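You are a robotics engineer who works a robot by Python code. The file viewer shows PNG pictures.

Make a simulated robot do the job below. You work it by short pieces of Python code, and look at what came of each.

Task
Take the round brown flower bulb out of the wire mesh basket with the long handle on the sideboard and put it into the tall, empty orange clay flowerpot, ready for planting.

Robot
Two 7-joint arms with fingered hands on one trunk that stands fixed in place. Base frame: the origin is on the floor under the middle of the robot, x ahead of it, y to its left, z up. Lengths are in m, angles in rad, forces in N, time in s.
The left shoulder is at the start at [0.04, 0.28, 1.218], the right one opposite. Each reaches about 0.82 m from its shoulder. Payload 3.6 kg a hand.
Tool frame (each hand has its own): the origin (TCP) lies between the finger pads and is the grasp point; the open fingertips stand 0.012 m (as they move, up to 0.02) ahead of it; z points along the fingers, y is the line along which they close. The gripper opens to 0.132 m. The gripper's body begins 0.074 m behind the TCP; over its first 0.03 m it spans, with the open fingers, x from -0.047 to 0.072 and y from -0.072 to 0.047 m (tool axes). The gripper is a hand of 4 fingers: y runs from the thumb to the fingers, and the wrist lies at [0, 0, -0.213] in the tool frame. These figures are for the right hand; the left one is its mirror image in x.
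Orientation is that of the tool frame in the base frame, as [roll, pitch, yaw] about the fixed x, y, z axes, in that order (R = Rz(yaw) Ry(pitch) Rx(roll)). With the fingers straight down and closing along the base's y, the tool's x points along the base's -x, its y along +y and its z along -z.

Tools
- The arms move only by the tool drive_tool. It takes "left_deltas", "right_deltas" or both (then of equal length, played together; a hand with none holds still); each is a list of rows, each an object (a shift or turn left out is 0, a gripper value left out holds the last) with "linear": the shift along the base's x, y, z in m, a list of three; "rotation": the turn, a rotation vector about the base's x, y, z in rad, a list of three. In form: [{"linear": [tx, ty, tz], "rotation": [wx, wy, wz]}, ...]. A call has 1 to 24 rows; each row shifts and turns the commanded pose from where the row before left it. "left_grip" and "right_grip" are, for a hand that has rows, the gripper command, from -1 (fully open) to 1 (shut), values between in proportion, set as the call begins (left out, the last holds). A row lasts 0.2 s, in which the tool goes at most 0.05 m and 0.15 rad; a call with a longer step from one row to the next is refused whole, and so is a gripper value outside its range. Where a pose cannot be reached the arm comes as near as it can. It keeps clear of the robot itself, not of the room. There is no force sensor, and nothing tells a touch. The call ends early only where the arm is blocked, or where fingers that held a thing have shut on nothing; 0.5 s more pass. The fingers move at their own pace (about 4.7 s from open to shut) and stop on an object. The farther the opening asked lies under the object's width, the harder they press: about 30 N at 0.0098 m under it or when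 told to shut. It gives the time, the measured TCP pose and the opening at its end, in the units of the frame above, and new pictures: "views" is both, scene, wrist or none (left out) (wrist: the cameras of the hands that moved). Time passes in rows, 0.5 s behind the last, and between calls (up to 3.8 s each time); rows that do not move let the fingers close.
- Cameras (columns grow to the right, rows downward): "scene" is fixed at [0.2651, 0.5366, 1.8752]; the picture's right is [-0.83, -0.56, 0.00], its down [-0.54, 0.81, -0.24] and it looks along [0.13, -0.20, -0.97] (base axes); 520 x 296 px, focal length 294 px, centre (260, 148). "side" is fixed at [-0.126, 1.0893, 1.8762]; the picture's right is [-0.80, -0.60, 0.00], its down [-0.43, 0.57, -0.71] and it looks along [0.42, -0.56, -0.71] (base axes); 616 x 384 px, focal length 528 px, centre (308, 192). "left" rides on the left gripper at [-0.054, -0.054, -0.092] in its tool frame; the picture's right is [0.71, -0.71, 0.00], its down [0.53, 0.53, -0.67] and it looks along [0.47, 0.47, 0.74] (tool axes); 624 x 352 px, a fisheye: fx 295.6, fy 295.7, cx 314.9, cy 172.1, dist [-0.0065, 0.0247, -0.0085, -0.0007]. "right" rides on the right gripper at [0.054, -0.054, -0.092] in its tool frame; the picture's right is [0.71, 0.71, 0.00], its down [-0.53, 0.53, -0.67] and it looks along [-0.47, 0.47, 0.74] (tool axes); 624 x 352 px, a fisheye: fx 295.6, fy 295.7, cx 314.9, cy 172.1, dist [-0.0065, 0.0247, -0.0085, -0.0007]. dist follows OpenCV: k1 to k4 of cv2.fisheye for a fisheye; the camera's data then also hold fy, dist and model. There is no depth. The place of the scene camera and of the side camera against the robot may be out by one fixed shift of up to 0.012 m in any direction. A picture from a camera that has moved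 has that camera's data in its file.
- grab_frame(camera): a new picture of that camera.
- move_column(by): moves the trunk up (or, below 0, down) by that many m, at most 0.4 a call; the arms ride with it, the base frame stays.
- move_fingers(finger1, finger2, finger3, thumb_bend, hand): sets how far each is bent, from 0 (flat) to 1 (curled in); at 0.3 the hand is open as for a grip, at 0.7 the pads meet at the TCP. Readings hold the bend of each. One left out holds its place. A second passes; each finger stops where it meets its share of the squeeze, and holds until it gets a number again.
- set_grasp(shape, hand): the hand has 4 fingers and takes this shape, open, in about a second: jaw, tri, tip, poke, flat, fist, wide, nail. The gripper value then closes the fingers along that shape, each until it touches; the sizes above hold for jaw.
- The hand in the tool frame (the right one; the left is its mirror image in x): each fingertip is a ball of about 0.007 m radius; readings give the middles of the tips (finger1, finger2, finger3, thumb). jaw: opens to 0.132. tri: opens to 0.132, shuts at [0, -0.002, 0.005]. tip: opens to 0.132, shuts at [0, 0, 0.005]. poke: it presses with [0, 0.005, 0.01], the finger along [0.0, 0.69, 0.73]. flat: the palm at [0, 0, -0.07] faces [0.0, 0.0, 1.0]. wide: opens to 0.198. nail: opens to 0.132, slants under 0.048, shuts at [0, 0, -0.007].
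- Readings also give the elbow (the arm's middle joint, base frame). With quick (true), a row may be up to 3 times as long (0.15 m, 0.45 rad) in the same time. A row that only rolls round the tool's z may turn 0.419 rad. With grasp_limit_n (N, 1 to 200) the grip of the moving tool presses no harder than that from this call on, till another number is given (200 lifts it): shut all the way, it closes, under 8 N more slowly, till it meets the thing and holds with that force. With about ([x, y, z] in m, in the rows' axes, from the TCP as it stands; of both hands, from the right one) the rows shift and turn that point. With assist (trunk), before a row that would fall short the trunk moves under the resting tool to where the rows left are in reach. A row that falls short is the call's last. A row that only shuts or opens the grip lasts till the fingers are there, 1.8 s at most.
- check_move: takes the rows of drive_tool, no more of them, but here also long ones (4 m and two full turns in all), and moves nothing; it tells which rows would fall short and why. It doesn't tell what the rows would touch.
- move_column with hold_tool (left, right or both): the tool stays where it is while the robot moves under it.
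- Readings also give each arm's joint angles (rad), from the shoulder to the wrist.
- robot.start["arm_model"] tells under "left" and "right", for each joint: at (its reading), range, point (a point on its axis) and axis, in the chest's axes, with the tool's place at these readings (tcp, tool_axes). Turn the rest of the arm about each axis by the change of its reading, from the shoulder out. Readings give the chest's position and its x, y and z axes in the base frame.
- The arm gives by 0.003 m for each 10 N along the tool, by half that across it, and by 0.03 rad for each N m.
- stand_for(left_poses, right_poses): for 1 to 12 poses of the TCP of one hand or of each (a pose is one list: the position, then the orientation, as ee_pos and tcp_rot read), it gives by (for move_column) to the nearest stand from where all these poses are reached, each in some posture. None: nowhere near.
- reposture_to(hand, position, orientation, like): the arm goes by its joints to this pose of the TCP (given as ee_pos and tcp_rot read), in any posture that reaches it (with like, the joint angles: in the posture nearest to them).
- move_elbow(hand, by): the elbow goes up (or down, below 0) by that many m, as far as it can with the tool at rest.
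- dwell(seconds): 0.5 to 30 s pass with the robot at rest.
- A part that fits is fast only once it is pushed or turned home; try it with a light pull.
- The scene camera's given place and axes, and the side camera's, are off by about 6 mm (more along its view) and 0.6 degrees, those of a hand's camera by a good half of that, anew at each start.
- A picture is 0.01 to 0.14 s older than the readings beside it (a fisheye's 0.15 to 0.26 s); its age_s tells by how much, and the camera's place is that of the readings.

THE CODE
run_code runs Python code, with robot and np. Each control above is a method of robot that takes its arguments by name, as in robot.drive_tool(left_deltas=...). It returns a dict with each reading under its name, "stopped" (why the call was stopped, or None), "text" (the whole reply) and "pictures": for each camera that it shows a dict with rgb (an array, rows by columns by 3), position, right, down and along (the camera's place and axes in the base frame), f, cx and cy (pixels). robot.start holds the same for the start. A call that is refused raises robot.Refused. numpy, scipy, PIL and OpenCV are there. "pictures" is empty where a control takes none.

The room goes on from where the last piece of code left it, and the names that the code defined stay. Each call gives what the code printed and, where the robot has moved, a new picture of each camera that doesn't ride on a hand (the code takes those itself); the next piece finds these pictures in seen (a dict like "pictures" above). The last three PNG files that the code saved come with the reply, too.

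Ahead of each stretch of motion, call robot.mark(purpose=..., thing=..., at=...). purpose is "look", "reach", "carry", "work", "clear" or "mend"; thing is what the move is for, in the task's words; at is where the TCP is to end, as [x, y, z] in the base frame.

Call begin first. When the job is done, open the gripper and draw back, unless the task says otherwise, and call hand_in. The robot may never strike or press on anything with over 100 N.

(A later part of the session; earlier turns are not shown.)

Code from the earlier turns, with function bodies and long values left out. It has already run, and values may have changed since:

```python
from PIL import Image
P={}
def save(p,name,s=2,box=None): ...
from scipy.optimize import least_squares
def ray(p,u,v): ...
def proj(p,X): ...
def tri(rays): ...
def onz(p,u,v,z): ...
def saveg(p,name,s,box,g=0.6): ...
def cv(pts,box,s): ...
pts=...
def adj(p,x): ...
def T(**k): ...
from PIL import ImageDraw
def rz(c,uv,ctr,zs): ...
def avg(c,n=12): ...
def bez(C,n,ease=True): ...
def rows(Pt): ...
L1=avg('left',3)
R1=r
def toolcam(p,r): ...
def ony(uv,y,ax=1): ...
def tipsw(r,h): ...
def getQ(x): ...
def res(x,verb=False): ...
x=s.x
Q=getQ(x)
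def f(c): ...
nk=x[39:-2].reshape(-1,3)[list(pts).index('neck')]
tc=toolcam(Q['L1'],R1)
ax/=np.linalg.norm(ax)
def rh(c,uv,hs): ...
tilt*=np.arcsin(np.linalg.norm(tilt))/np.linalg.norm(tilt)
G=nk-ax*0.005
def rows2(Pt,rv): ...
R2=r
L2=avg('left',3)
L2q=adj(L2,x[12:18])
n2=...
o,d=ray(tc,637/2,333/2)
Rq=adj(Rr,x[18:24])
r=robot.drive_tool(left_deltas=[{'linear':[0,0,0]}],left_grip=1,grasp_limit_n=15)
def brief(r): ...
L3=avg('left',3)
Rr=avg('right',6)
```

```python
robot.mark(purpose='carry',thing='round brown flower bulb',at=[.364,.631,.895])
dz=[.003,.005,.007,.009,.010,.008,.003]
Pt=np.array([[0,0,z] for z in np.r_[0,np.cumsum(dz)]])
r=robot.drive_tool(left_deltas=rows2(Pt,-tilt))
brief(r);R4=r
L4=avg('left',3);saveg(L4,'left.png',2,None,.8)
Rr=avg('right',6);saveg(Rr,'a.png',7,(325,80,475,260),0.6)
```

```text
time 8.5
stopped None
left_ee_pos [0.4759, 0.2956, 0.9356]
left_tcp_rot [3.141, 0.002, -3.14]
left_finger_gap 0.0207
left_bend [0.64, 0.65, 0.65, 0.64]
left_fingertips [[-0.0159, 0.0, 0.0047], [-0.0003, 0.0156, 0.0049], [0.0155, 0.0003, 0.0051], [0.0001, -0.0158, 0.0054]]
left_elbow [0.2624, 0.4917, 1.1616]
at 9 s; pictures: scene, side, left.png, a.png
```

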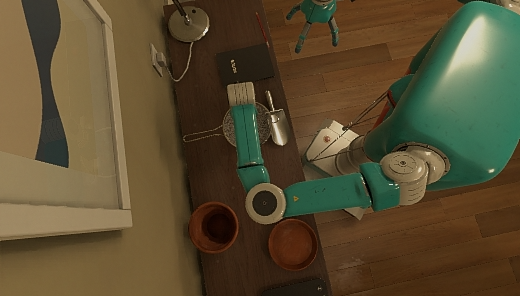

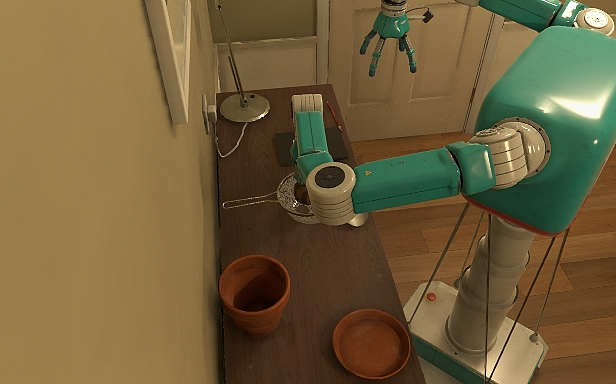

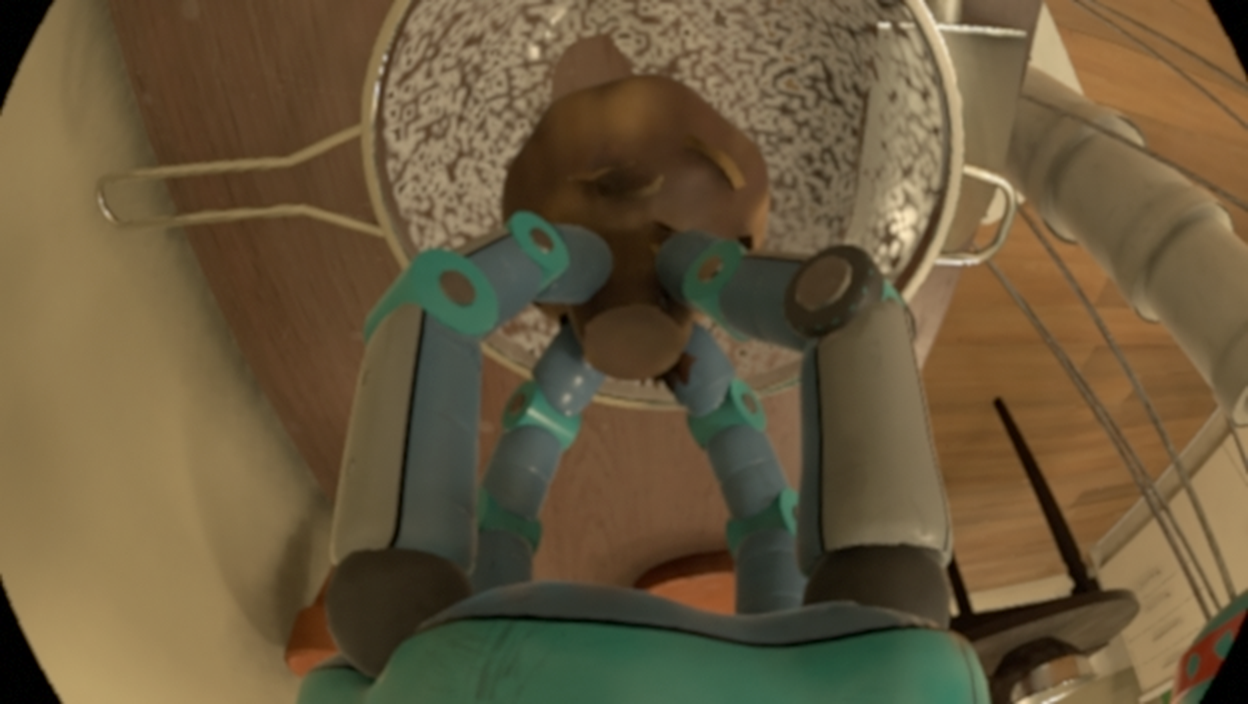

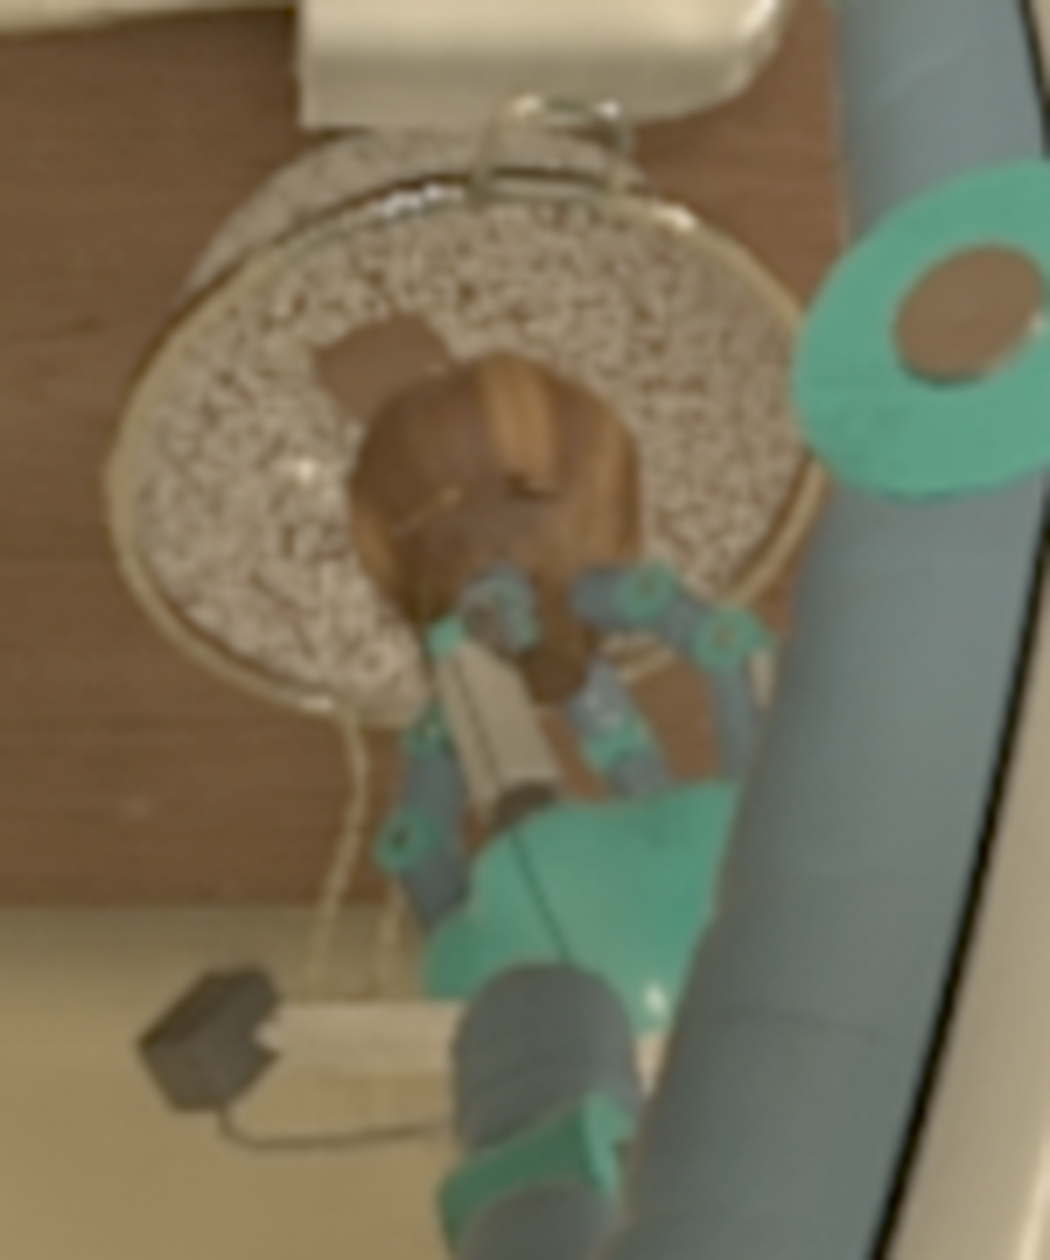

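```python
pa=np.array(R4['left_ee_pos']);pb=np.array([.364,.631,1.055])
Pt=bez([pa,pa+[0,0,.15],[.385,.565,1.085],pb],18)
print(np.c_[Pt[1:],np.linalg.norm(np.diff(Pt,axis=0),axis=1)])
c=robot.check_move(left_deltas=rows(Pt));print(c['text'])
if 'every row is in reach' in c['text']:
    robot.mark(purpose='carry',thing='round brown flower bulb',at=[.364,.631,.895])
    r=robot.drive_tool(left_deltas=rows(Pt))
    brief(r);R5=r
    L5=avg('left',3);saveg(L5,'left.png',2,None,.7)
    Rr=avg('right',6);saveg(Rr,'a.png',6,(470,150,624,330),0.7)
```

```text
[[0.4758 0.2959 0.9442 0.0086]
 [0.4752 0.2977 0.9579 0.0138]
 [0.4734 0.3029 0.9755 0.0183]
 [0.47   0.3132 0.9948 0.0222]
 [0.4645 0.3294 1.0137 0.0255]
 [0.4573 0.3508 1.0303 0.0281]
 [0.4487 0.3763 1.0438 0.03  ]
 [0.4393 0.4043 1.0542 0.0313]
 [0.4294 0.4337 1.0618 0.032 ]
 [0.4194 0.4637 1.0669 0.032 ]
 [0.4095 0.4933 1.0698 0.0313]
 [0.4    0.5217 1.0708 0.03  ]
 [0.3911 0.5484 1.0702 0.0281]
 [0.3831 0.5726 1.0683 0.0255]
 [0.3762 0.5935 1.0654 0.0223]
 [0.3706 0.6106 1.0618 0.0184]
 [0.3665 0.6233 1.0581 0.0138]
 [0.364  0.631  1.055  0.0086]]
every row is in reach
left fingertips at the last pose, as now bent (base frame): [[0.38, 0.63, 1.049], [0.364, 0.646, 1.049], [0.348, 0.63, 1.049], [0.364, 0.614, 1.049]]
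time 12.7
stopped None
left_ee_pos [0.3645, 0.6281, 1.0542]
left_tcp_rot [3.141, 0.002, -3.14]
left_finger_gap 0.0207
left_bend [0.65, 0.65, 0.65, 0.64]
left_fingertips [[-0.0159, 0.0, 0.0047], [-0.0003, 0.0156, 0.0049], [0.0155, 0.0003, 0.0051], [0.0001, -0.0158, 0.0054]]
left_elbow [0.0804, 0.5809, 1.287]
at 13 s; pictures: scene, side, left.png, a.png
```

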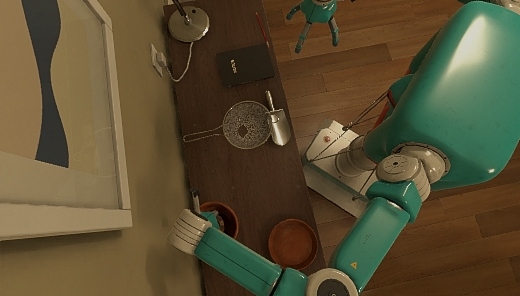

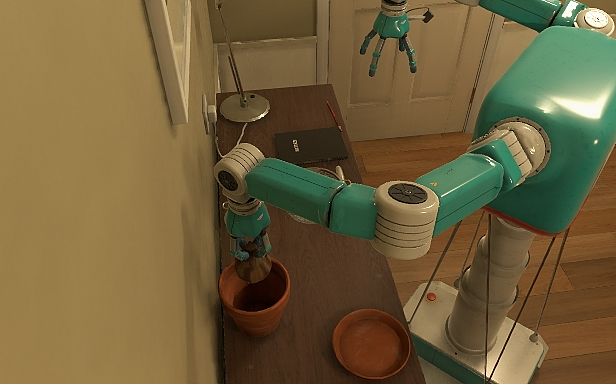

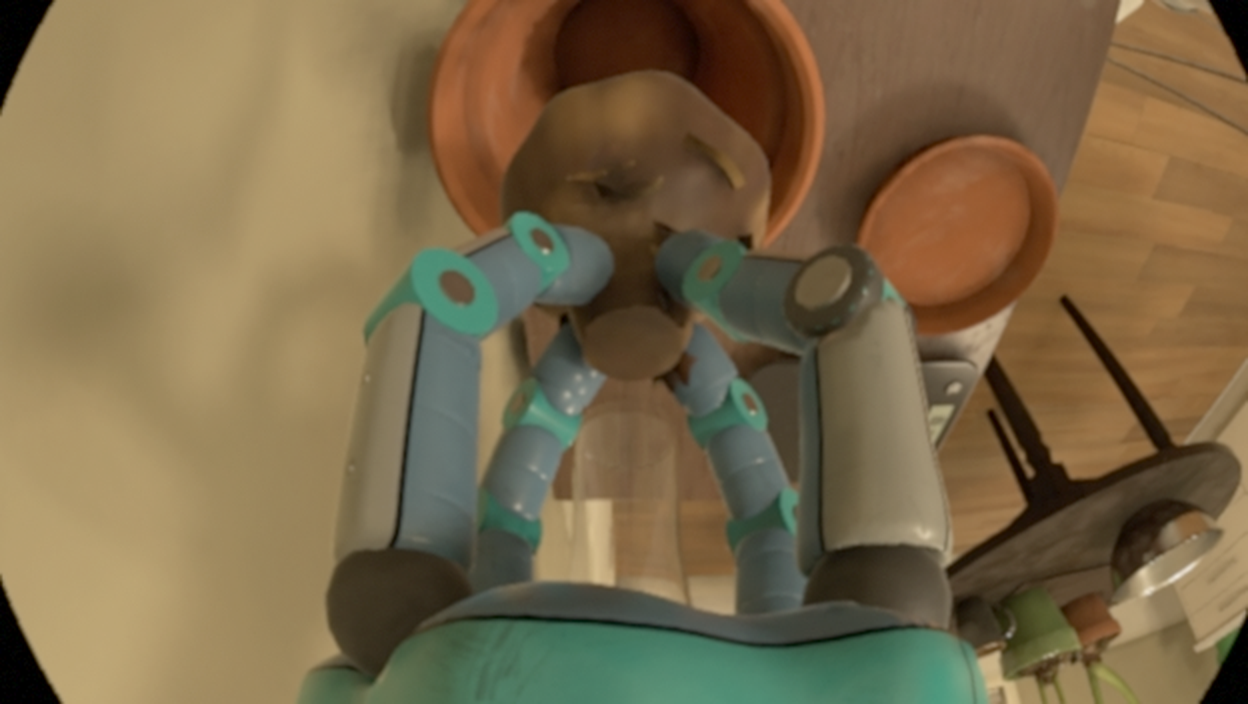

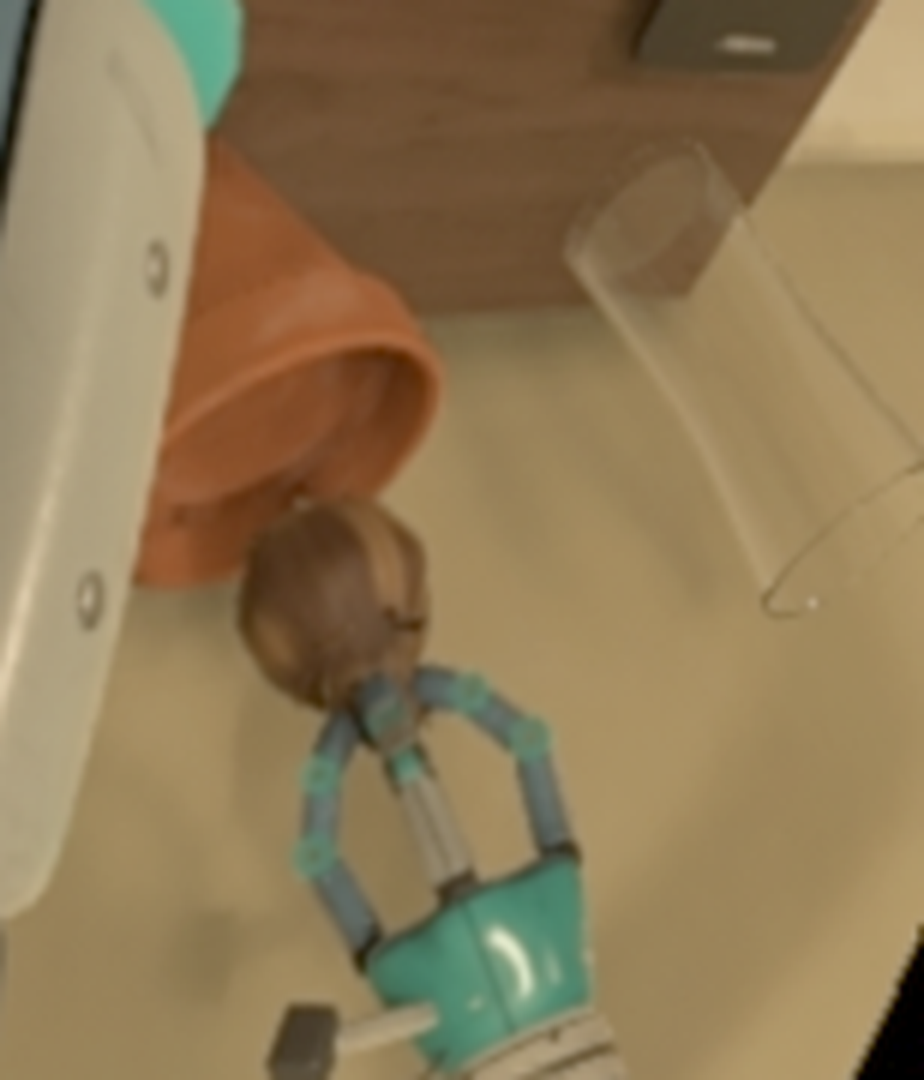

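```python
L5q=adj(L5,x[12:18]);print(toolcam(L5,R5)['position'],L5['position'])
rim=cv([(474,5),(448,45),(435,95),(437,150),(455,200),(478,232),(773,5),(800,42),(818,95),(817,150),(798,198),(770,235)],(0,0),2)
for free in(0,1):
    f=least_squares(lambda c:[np.linalg.norm(onz(L5q,*uv,c[2] if free else .9426)[:2]-c[:2])-(.0724 if free else c[2]) for uv in rim],[.364,.631,.94 if free else .07]);print('rim',f.x,np.abs(f.fun).max())
fl=cv([(557,75),(555,45),(563,18),(578,2),(677,4),(692,25),(698,50),(694,76)],(0,0),2)
for z in(.80,.806,.812):
    f=least_squares(lambda c:[np.linalg.norm(onz(L5q,*uv,z)[:2]-c[:2])-c[2] for uv in fl],[.364,.631,.04]);print('floor',z,f.x)
    f=least_squares(lambda c:[np.linalg.norm(onz(Q['scene'],*uv,z)[:2]-c[:2])-c[2] for uv in cv([(378,480),(550,303),(550,655),(440,340),(430,600),(680,380),(680,590)],(180,192),14)],[.364,.631,.04]);print('  scene',f.x)
Rq=adj(Rr,x[18:24]);t5=np.array(R5['left_ee_pos'])
S5=avg('side',3)
def over(p,q,box,s,X,name):
    im=Image.fromarray((255*(p['rgb']/255.)**.65).astype(np.uint8)).crop(box);im=im.resize((im.width*s,im.height*s),Image.LANCZOS)
    d=ImageDraw.Draw(im)
    for u,v in (proj(q,X)-box[:2])*s:d.ellipse([u-3,v-3,u+3,v+3],fill=(0,255,255))
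    im.save(name)
X=np.r_[[t5-[0,0,h] for h in(0,.052,.08,.09,.1)],tipsw(R5,'left')]
over(Rr,Rq,(495,215,570,305),12,X,'a.png');over(S5,Q['side'],(220,225,290,300),14,X,'b.png')
```

```text
[-0.0559 -0.0519 -0.0927] [0.4203 0.5762 1.147 ]
rim [0.3676 0.6338 0.0728] 0.0005747084299369404
rim [0.3679 0.6335 0.9437] 0.0005727874959882279
floor 0.8 [0.3663 0.6366 0.0424]
  scene [0.3645 0.633  0.0426]
floor 0.806 [0.3673 0.6356 0.0417]
  scene [0.3639 0.6325 0.0424]
floor 0.812 [0.3683 0.6345 0.0409]
  scene [0.3633 0.6319 0.0421]
at 13 s; pictures: a.png, b.png
```

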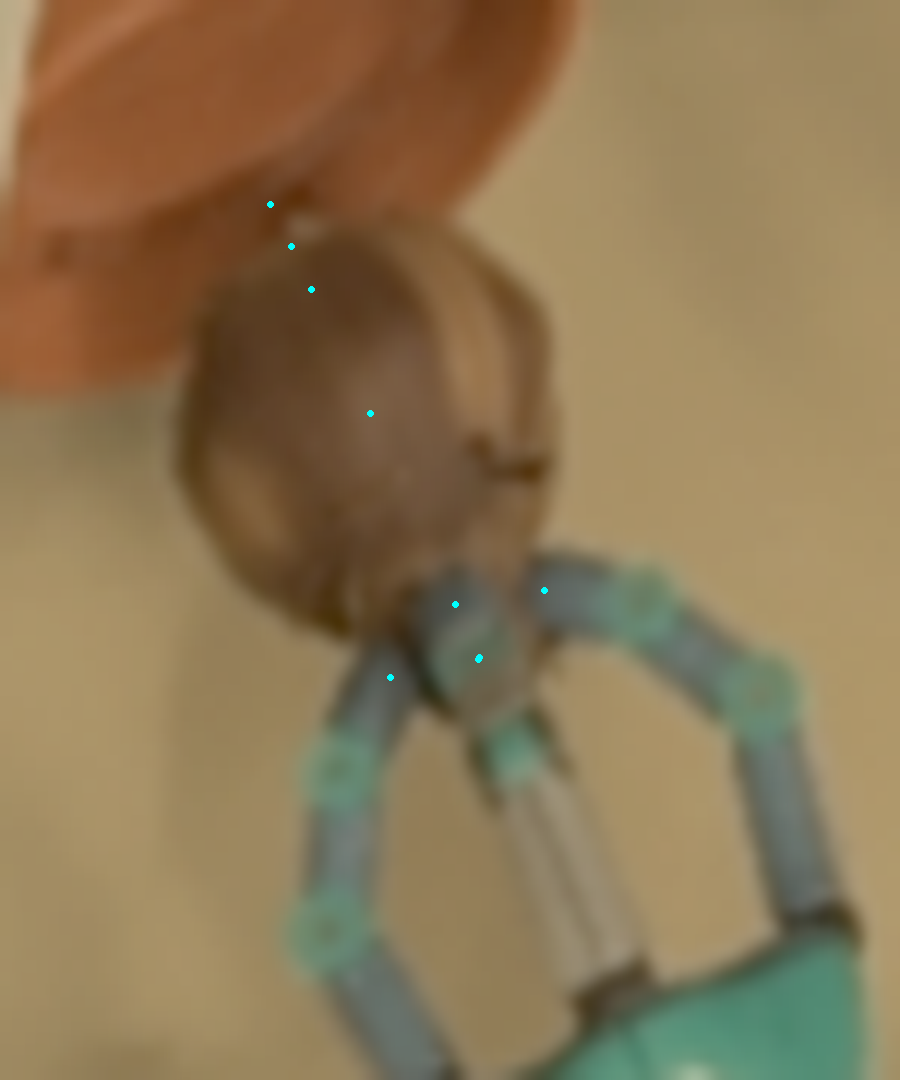

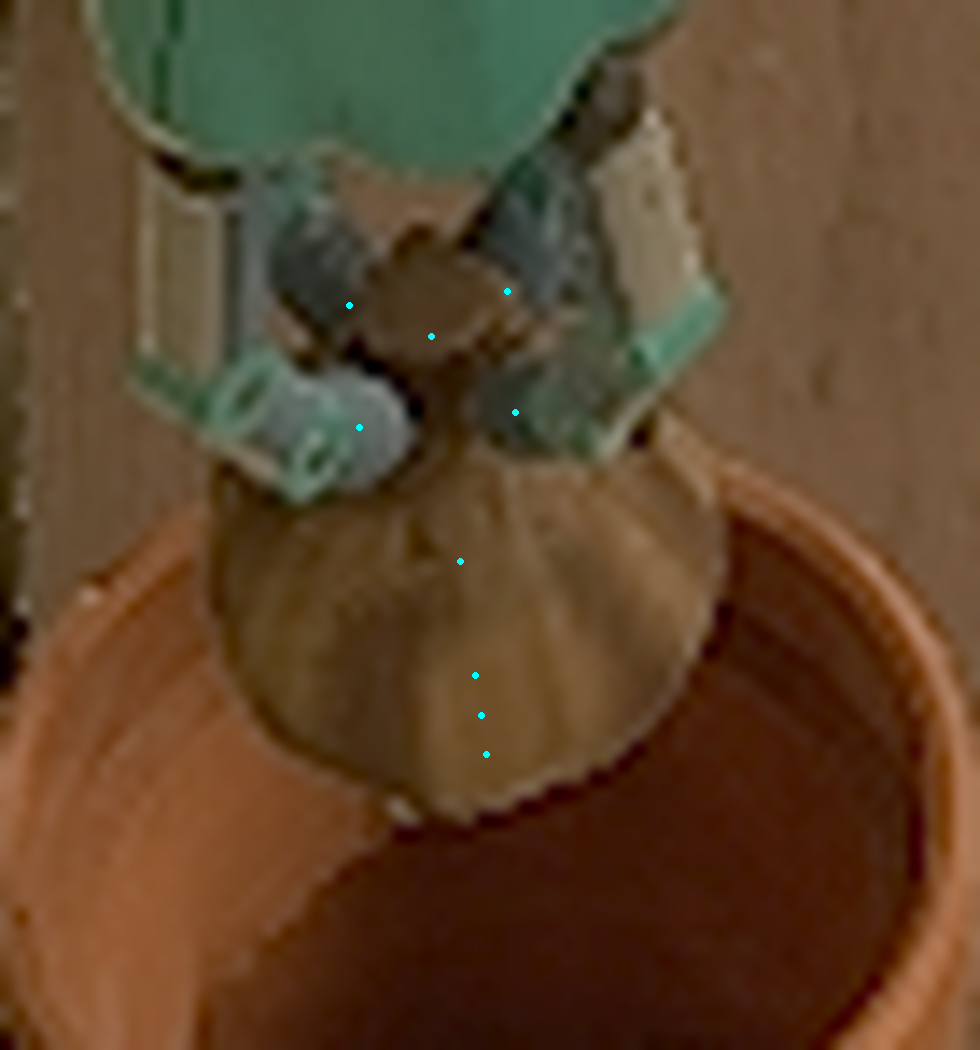

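```python
dz=np.array([.008,.016,.022,.025,.024,.021,.016,.012,.008,.005,.003]);print(dz.sum())
xy=np.zeros((len(dz),2));xy[:3]=np.array([.001,.003])/3
rw=[{'linear':[float(a[0]),float(a[1]),float(-z)]} for a,z in zip(xy,dz)]
c=robot.check_move(left_deltas=rw);print(c['text'])
if 'every row is in reach' in c['text']:
    robot.mark(purpose='carry',thing='round brown flower bulb',at=[.366,.633,.895])
    r=robot.drive_tool(left_deltas=rw)
    brief(r);R6=r
    L6=avg('left',3);saveg(L6,'left.png',2,None,.7);print(L6['position'])
    S6=avg('side',3);saveg(S6,'a.png',8,(205,215,305,345),0.7)
```

```text
0.16000000000000003
every row is in reach
left fingertips at the last pose, as now bent (base frame): [[0.381, 0.633, 0.889], [0.365, 0.649, 0.889], [0.349, 0.633, 0.889], [0.365, 0.617, 0.889]]
time 15.4
stopped None
left_ee_pos [0.3658, 0.6318, 0.8944]
left_tcp_rot [3.141, 0.0, -3.14]
left_finger_gap 0.0208
left_bend [0.65, 0.65, 0.65, 0.64]
left_fingertips [[-0.0159, 0.0, 0.0047], [-0.0003, 0.0156, 0.0049], [0.0155, 0.0003, 0.0051], [0.0001, -0.0158, 0.0054]]
left_elbow [0.1048, 0.5879, 1.2221]
[0.4204 0.5772 0.9869]
at 15 s; pictures: scene, side, left.png, a.png
```

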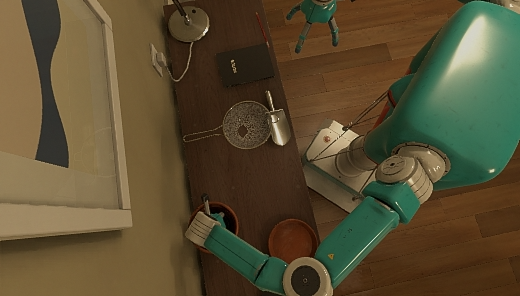

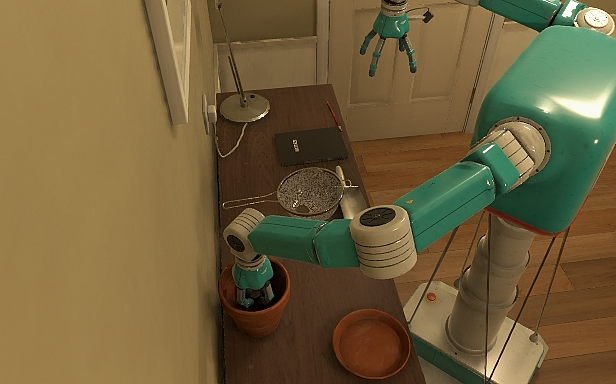

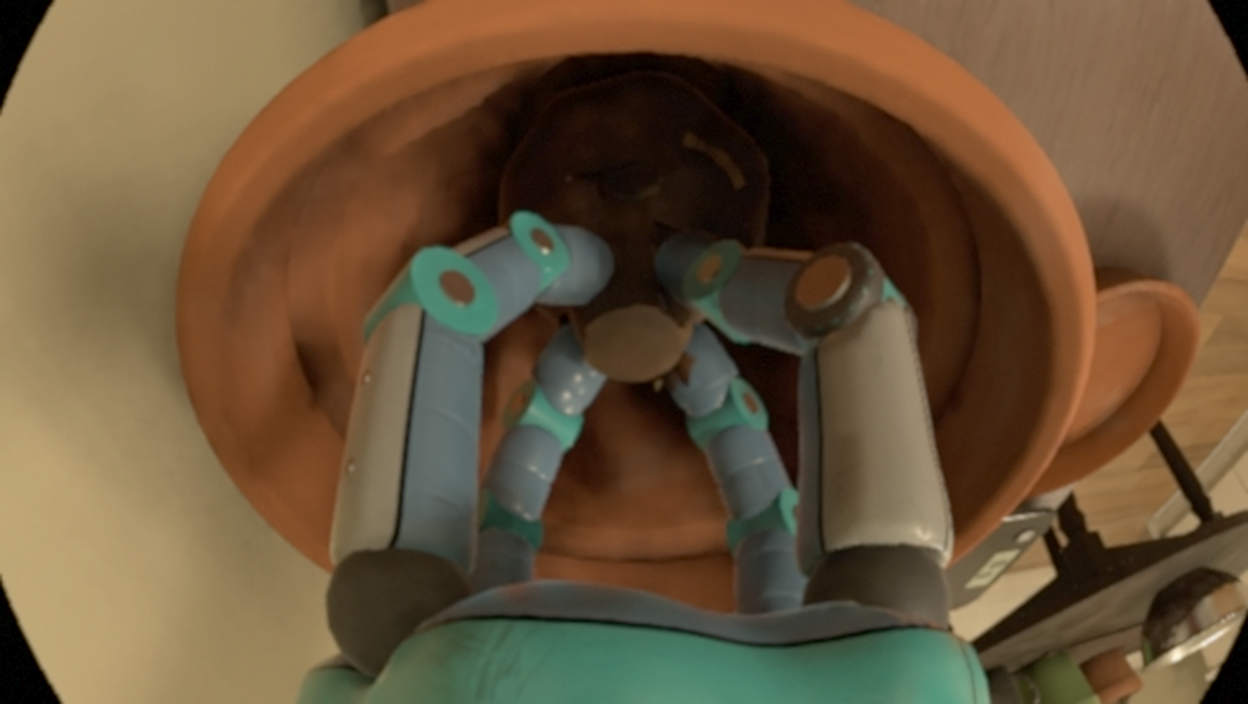

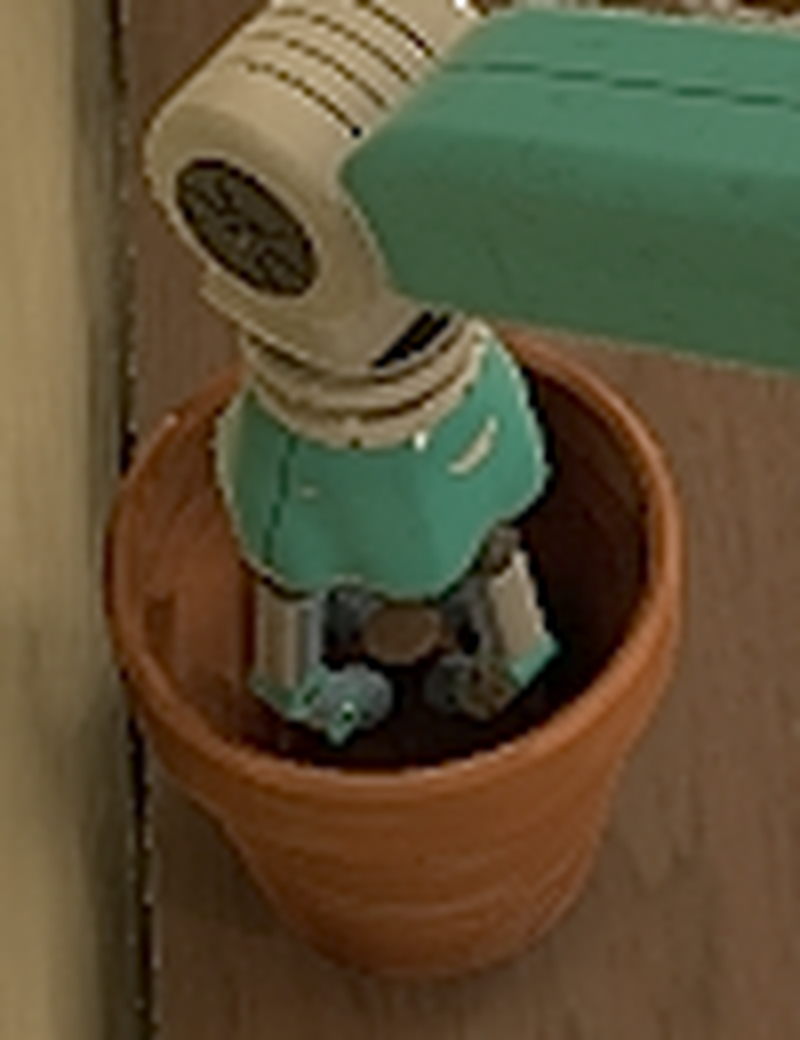

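```python
robot.mark(purpose='clear',thing='round brown flower bulb',at=[.31,.53,1.07])
r=robot.drive_tool(left_deltas=[{'linear':[0,0,0]}],left_grip=0.38)
brief(r);R7=r
L7=avg('left',3);saveg(L7,'left.png',2,None,.55)
```

```text
time 16.7
stopped None
left_ee_pos [0.3658, 0.6322, 0.8949]
left_tcp_rot [3.141, 0.002, -3.14]
left_finger_gap 0.041
left_bend [0.58, 0.58, 0.58, 0.57]
left_fingertips [[-0.0272, 0.0003, 0.0049], [-0.0004, 0.0267, 0.0055], [0.0259, 0.0, 0.0057], [0.0002, -0.0273, 0.0044]]
left_elbow [0.1059, 0.5895, 1.2265]
at 17 s; pictures: scene, side, left.png
```

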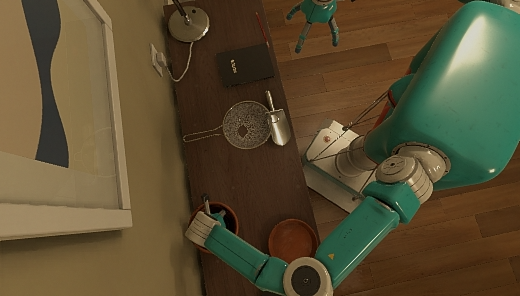

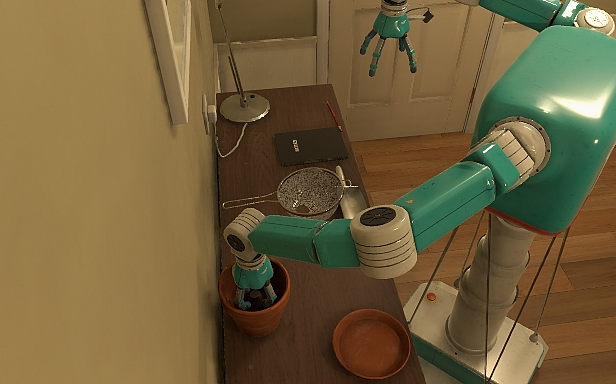

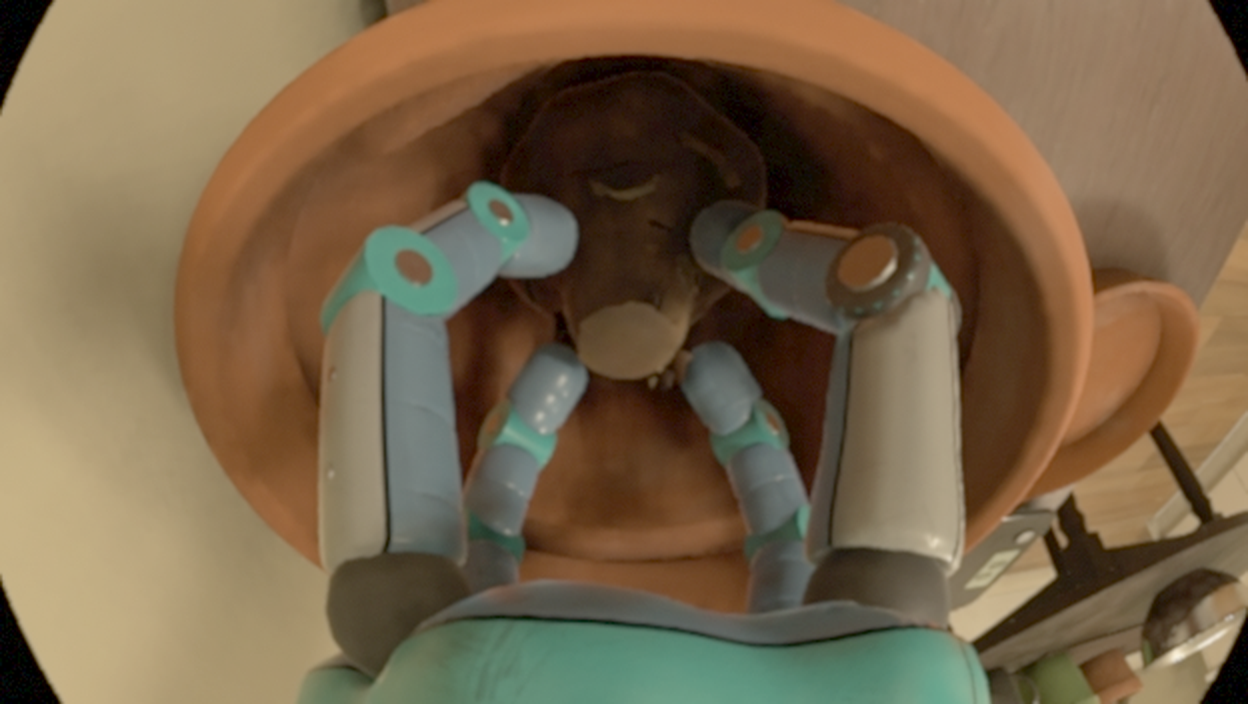

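```python
end=np.array([.36,.47,1.09])
robot.mark(purpose='clear',thing='tall orange clay flowerpot',at=[float(v) for v in end])
r=robot.drive_tool(left_deltas=[{'linear':[0,0,z]} for z in(.01,.02,.028,.028)])
pa=np.array(r['left_ee_pos']);print(pa,r['stopped'])
if pa[2]>.972 and not r['stopped']:
    Pt=bez([pa,pa+[0,0,.06],[.36,.55,1.09],end],10)
    r=robot.drive_tool(left_deltas=rows(Pt),left_grip=-1)
brief(r)
E={c:avg(c,6) for c in('scene','side','right')}
saveg(E['scene'],'a.png',12,(180,192,250,262),0.5)
Image.fromarray(np.vstack([P['right']['rgb'],E['right']['rgb']])).resize((1248,1408),Image.LANCZOS).save('b.png')
Image.fromarray(np.hstack([P['side']['rgb'][70:,200:440],E['side']['rgb'][70:,200:440]])).resize((1440,942),Image.LANCZOS).save('c.png')
```

```text
[0.3653 0.6331 0.9804] None
time 20.6
stopped None
left_ee_pos [0.3597, 0.468, 1.0904]
left_tcp_rot [3.14, 0.002, -3.14]
left_finger_gap 0.1308
left_bend [0.3, 0.3, 0.3, 0.31]
left_fingertips [[-0.0739, 0.0002, 0.0045], [-0.0009, 0.0732, 0.0047], [0.0724, -0.0001, 0.0048], [-0.0006, -0.0718, 0.0056]]
left_elbow [0.0917, 0.5852, 1.2917]
at 21 s; pictures: scene, side, a.png, b.png, c.png
```

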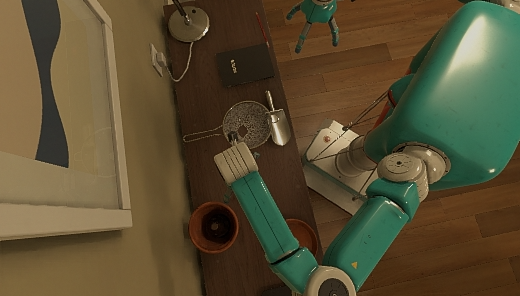

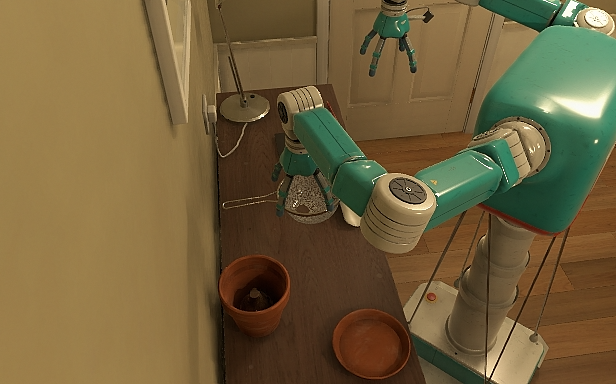

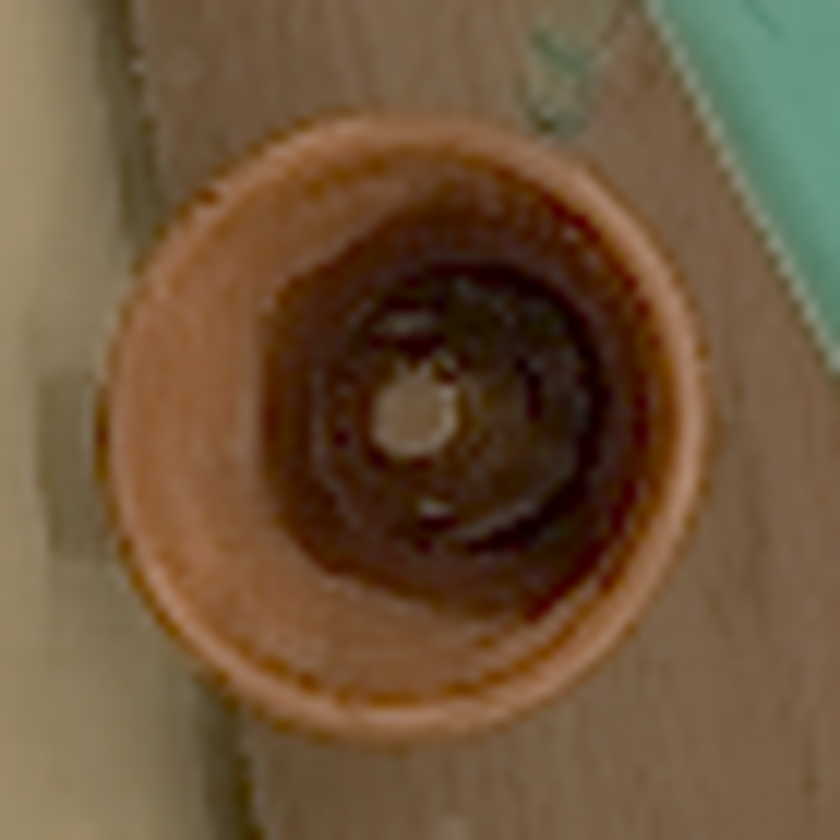

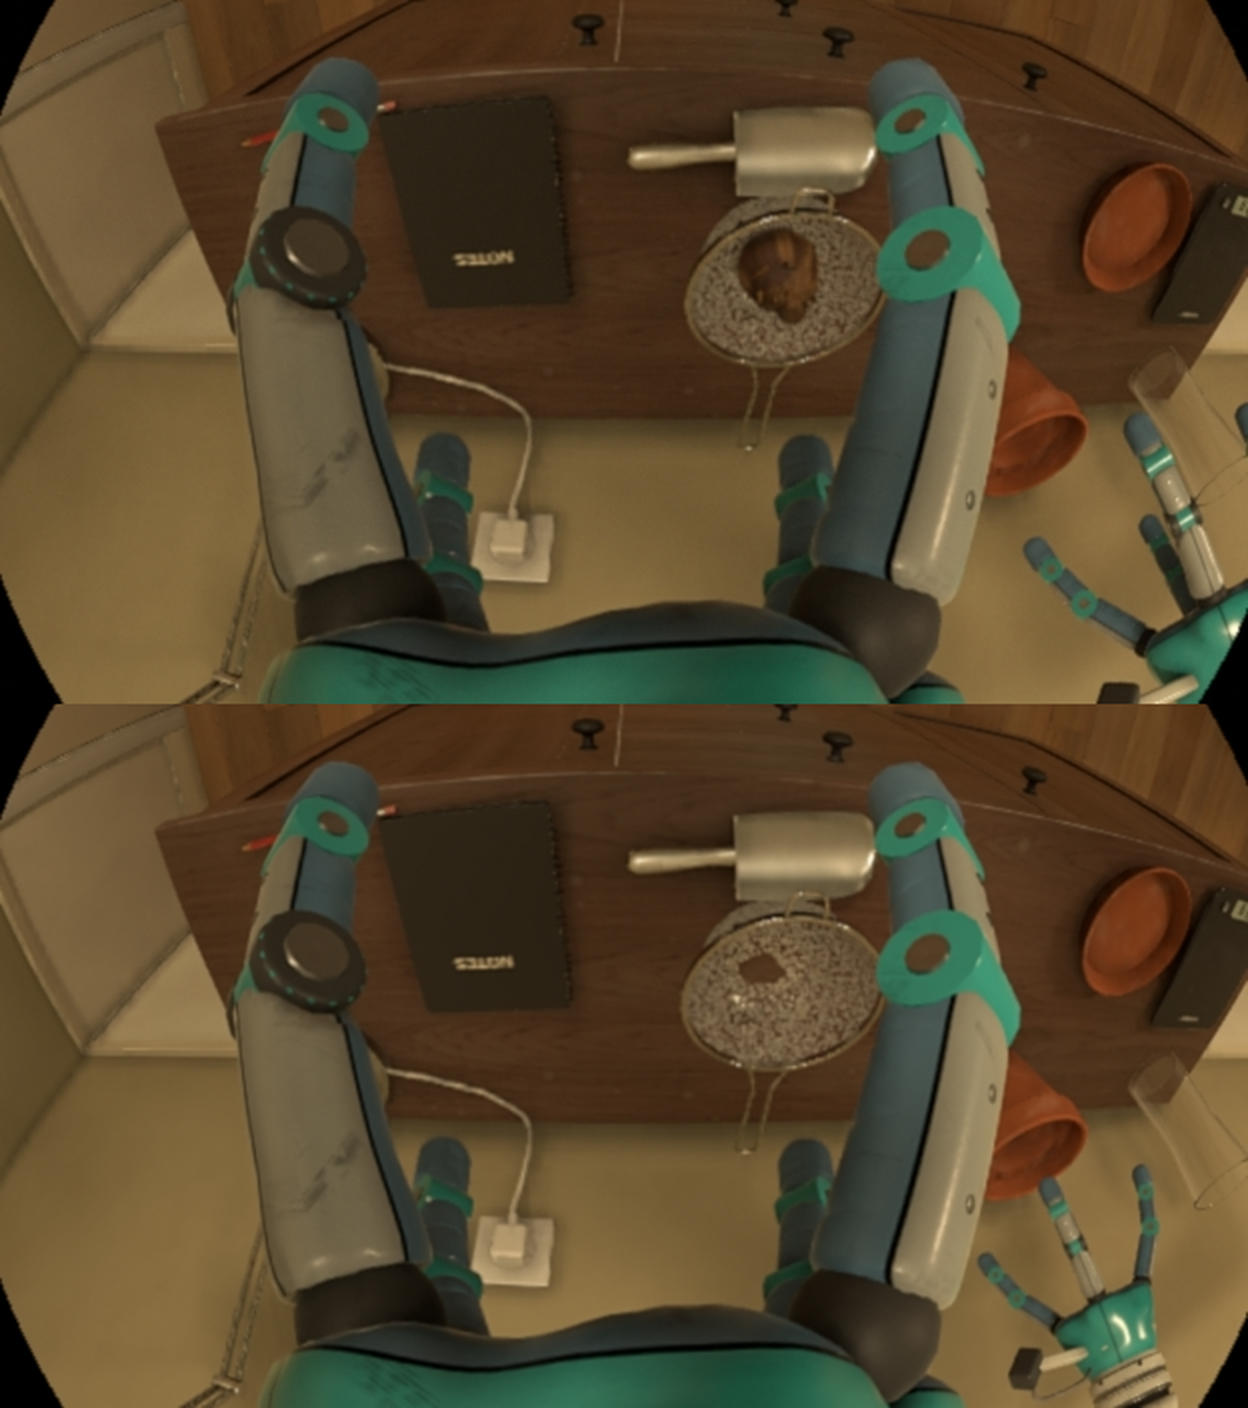

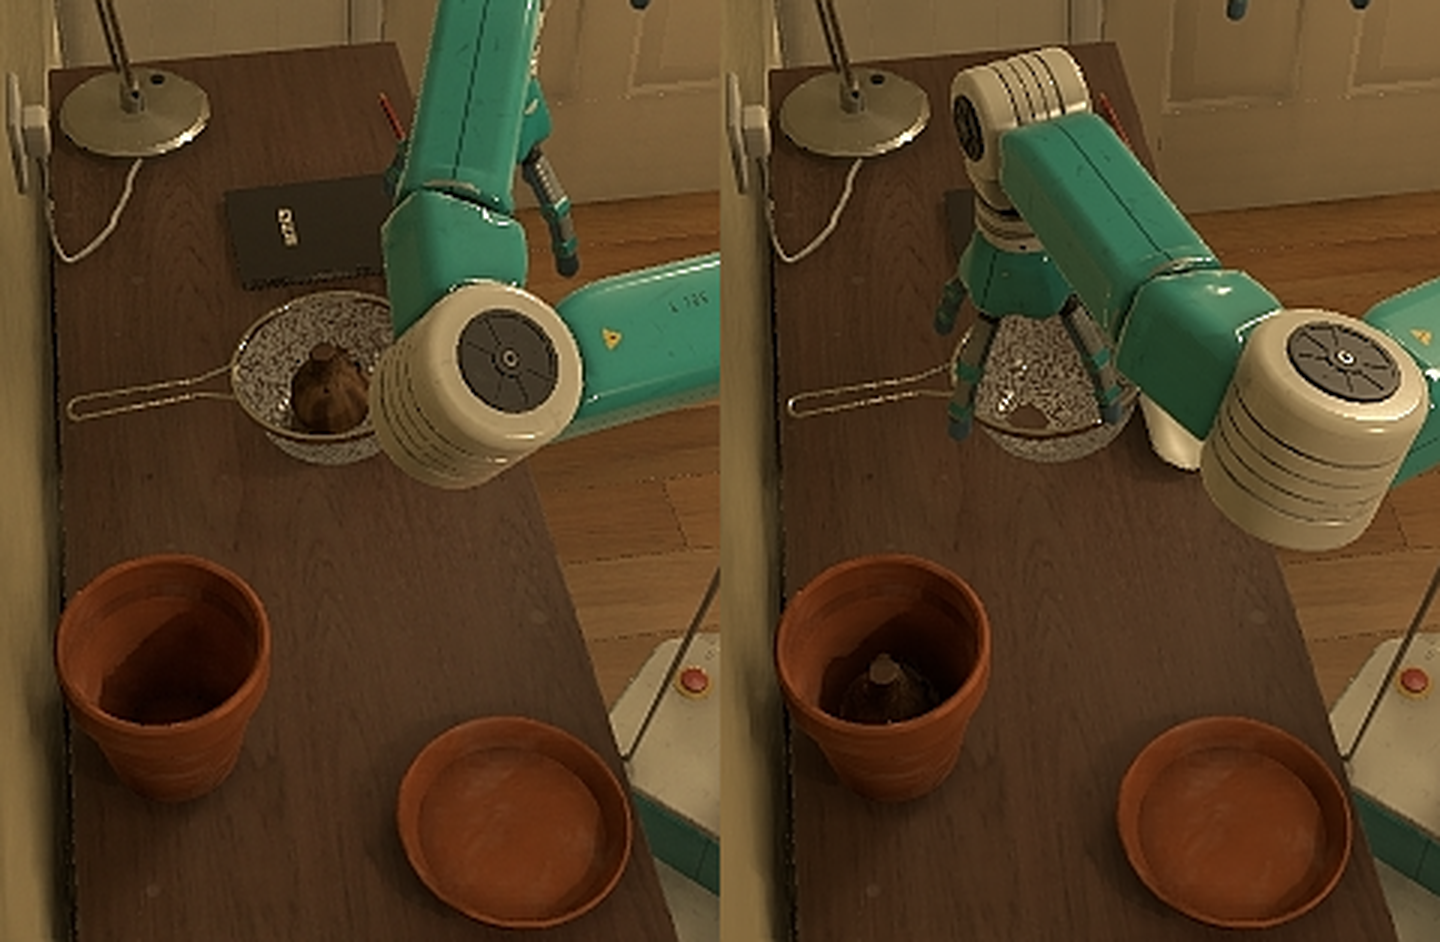

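Request:
hand_in()

```text
Handed in.
```

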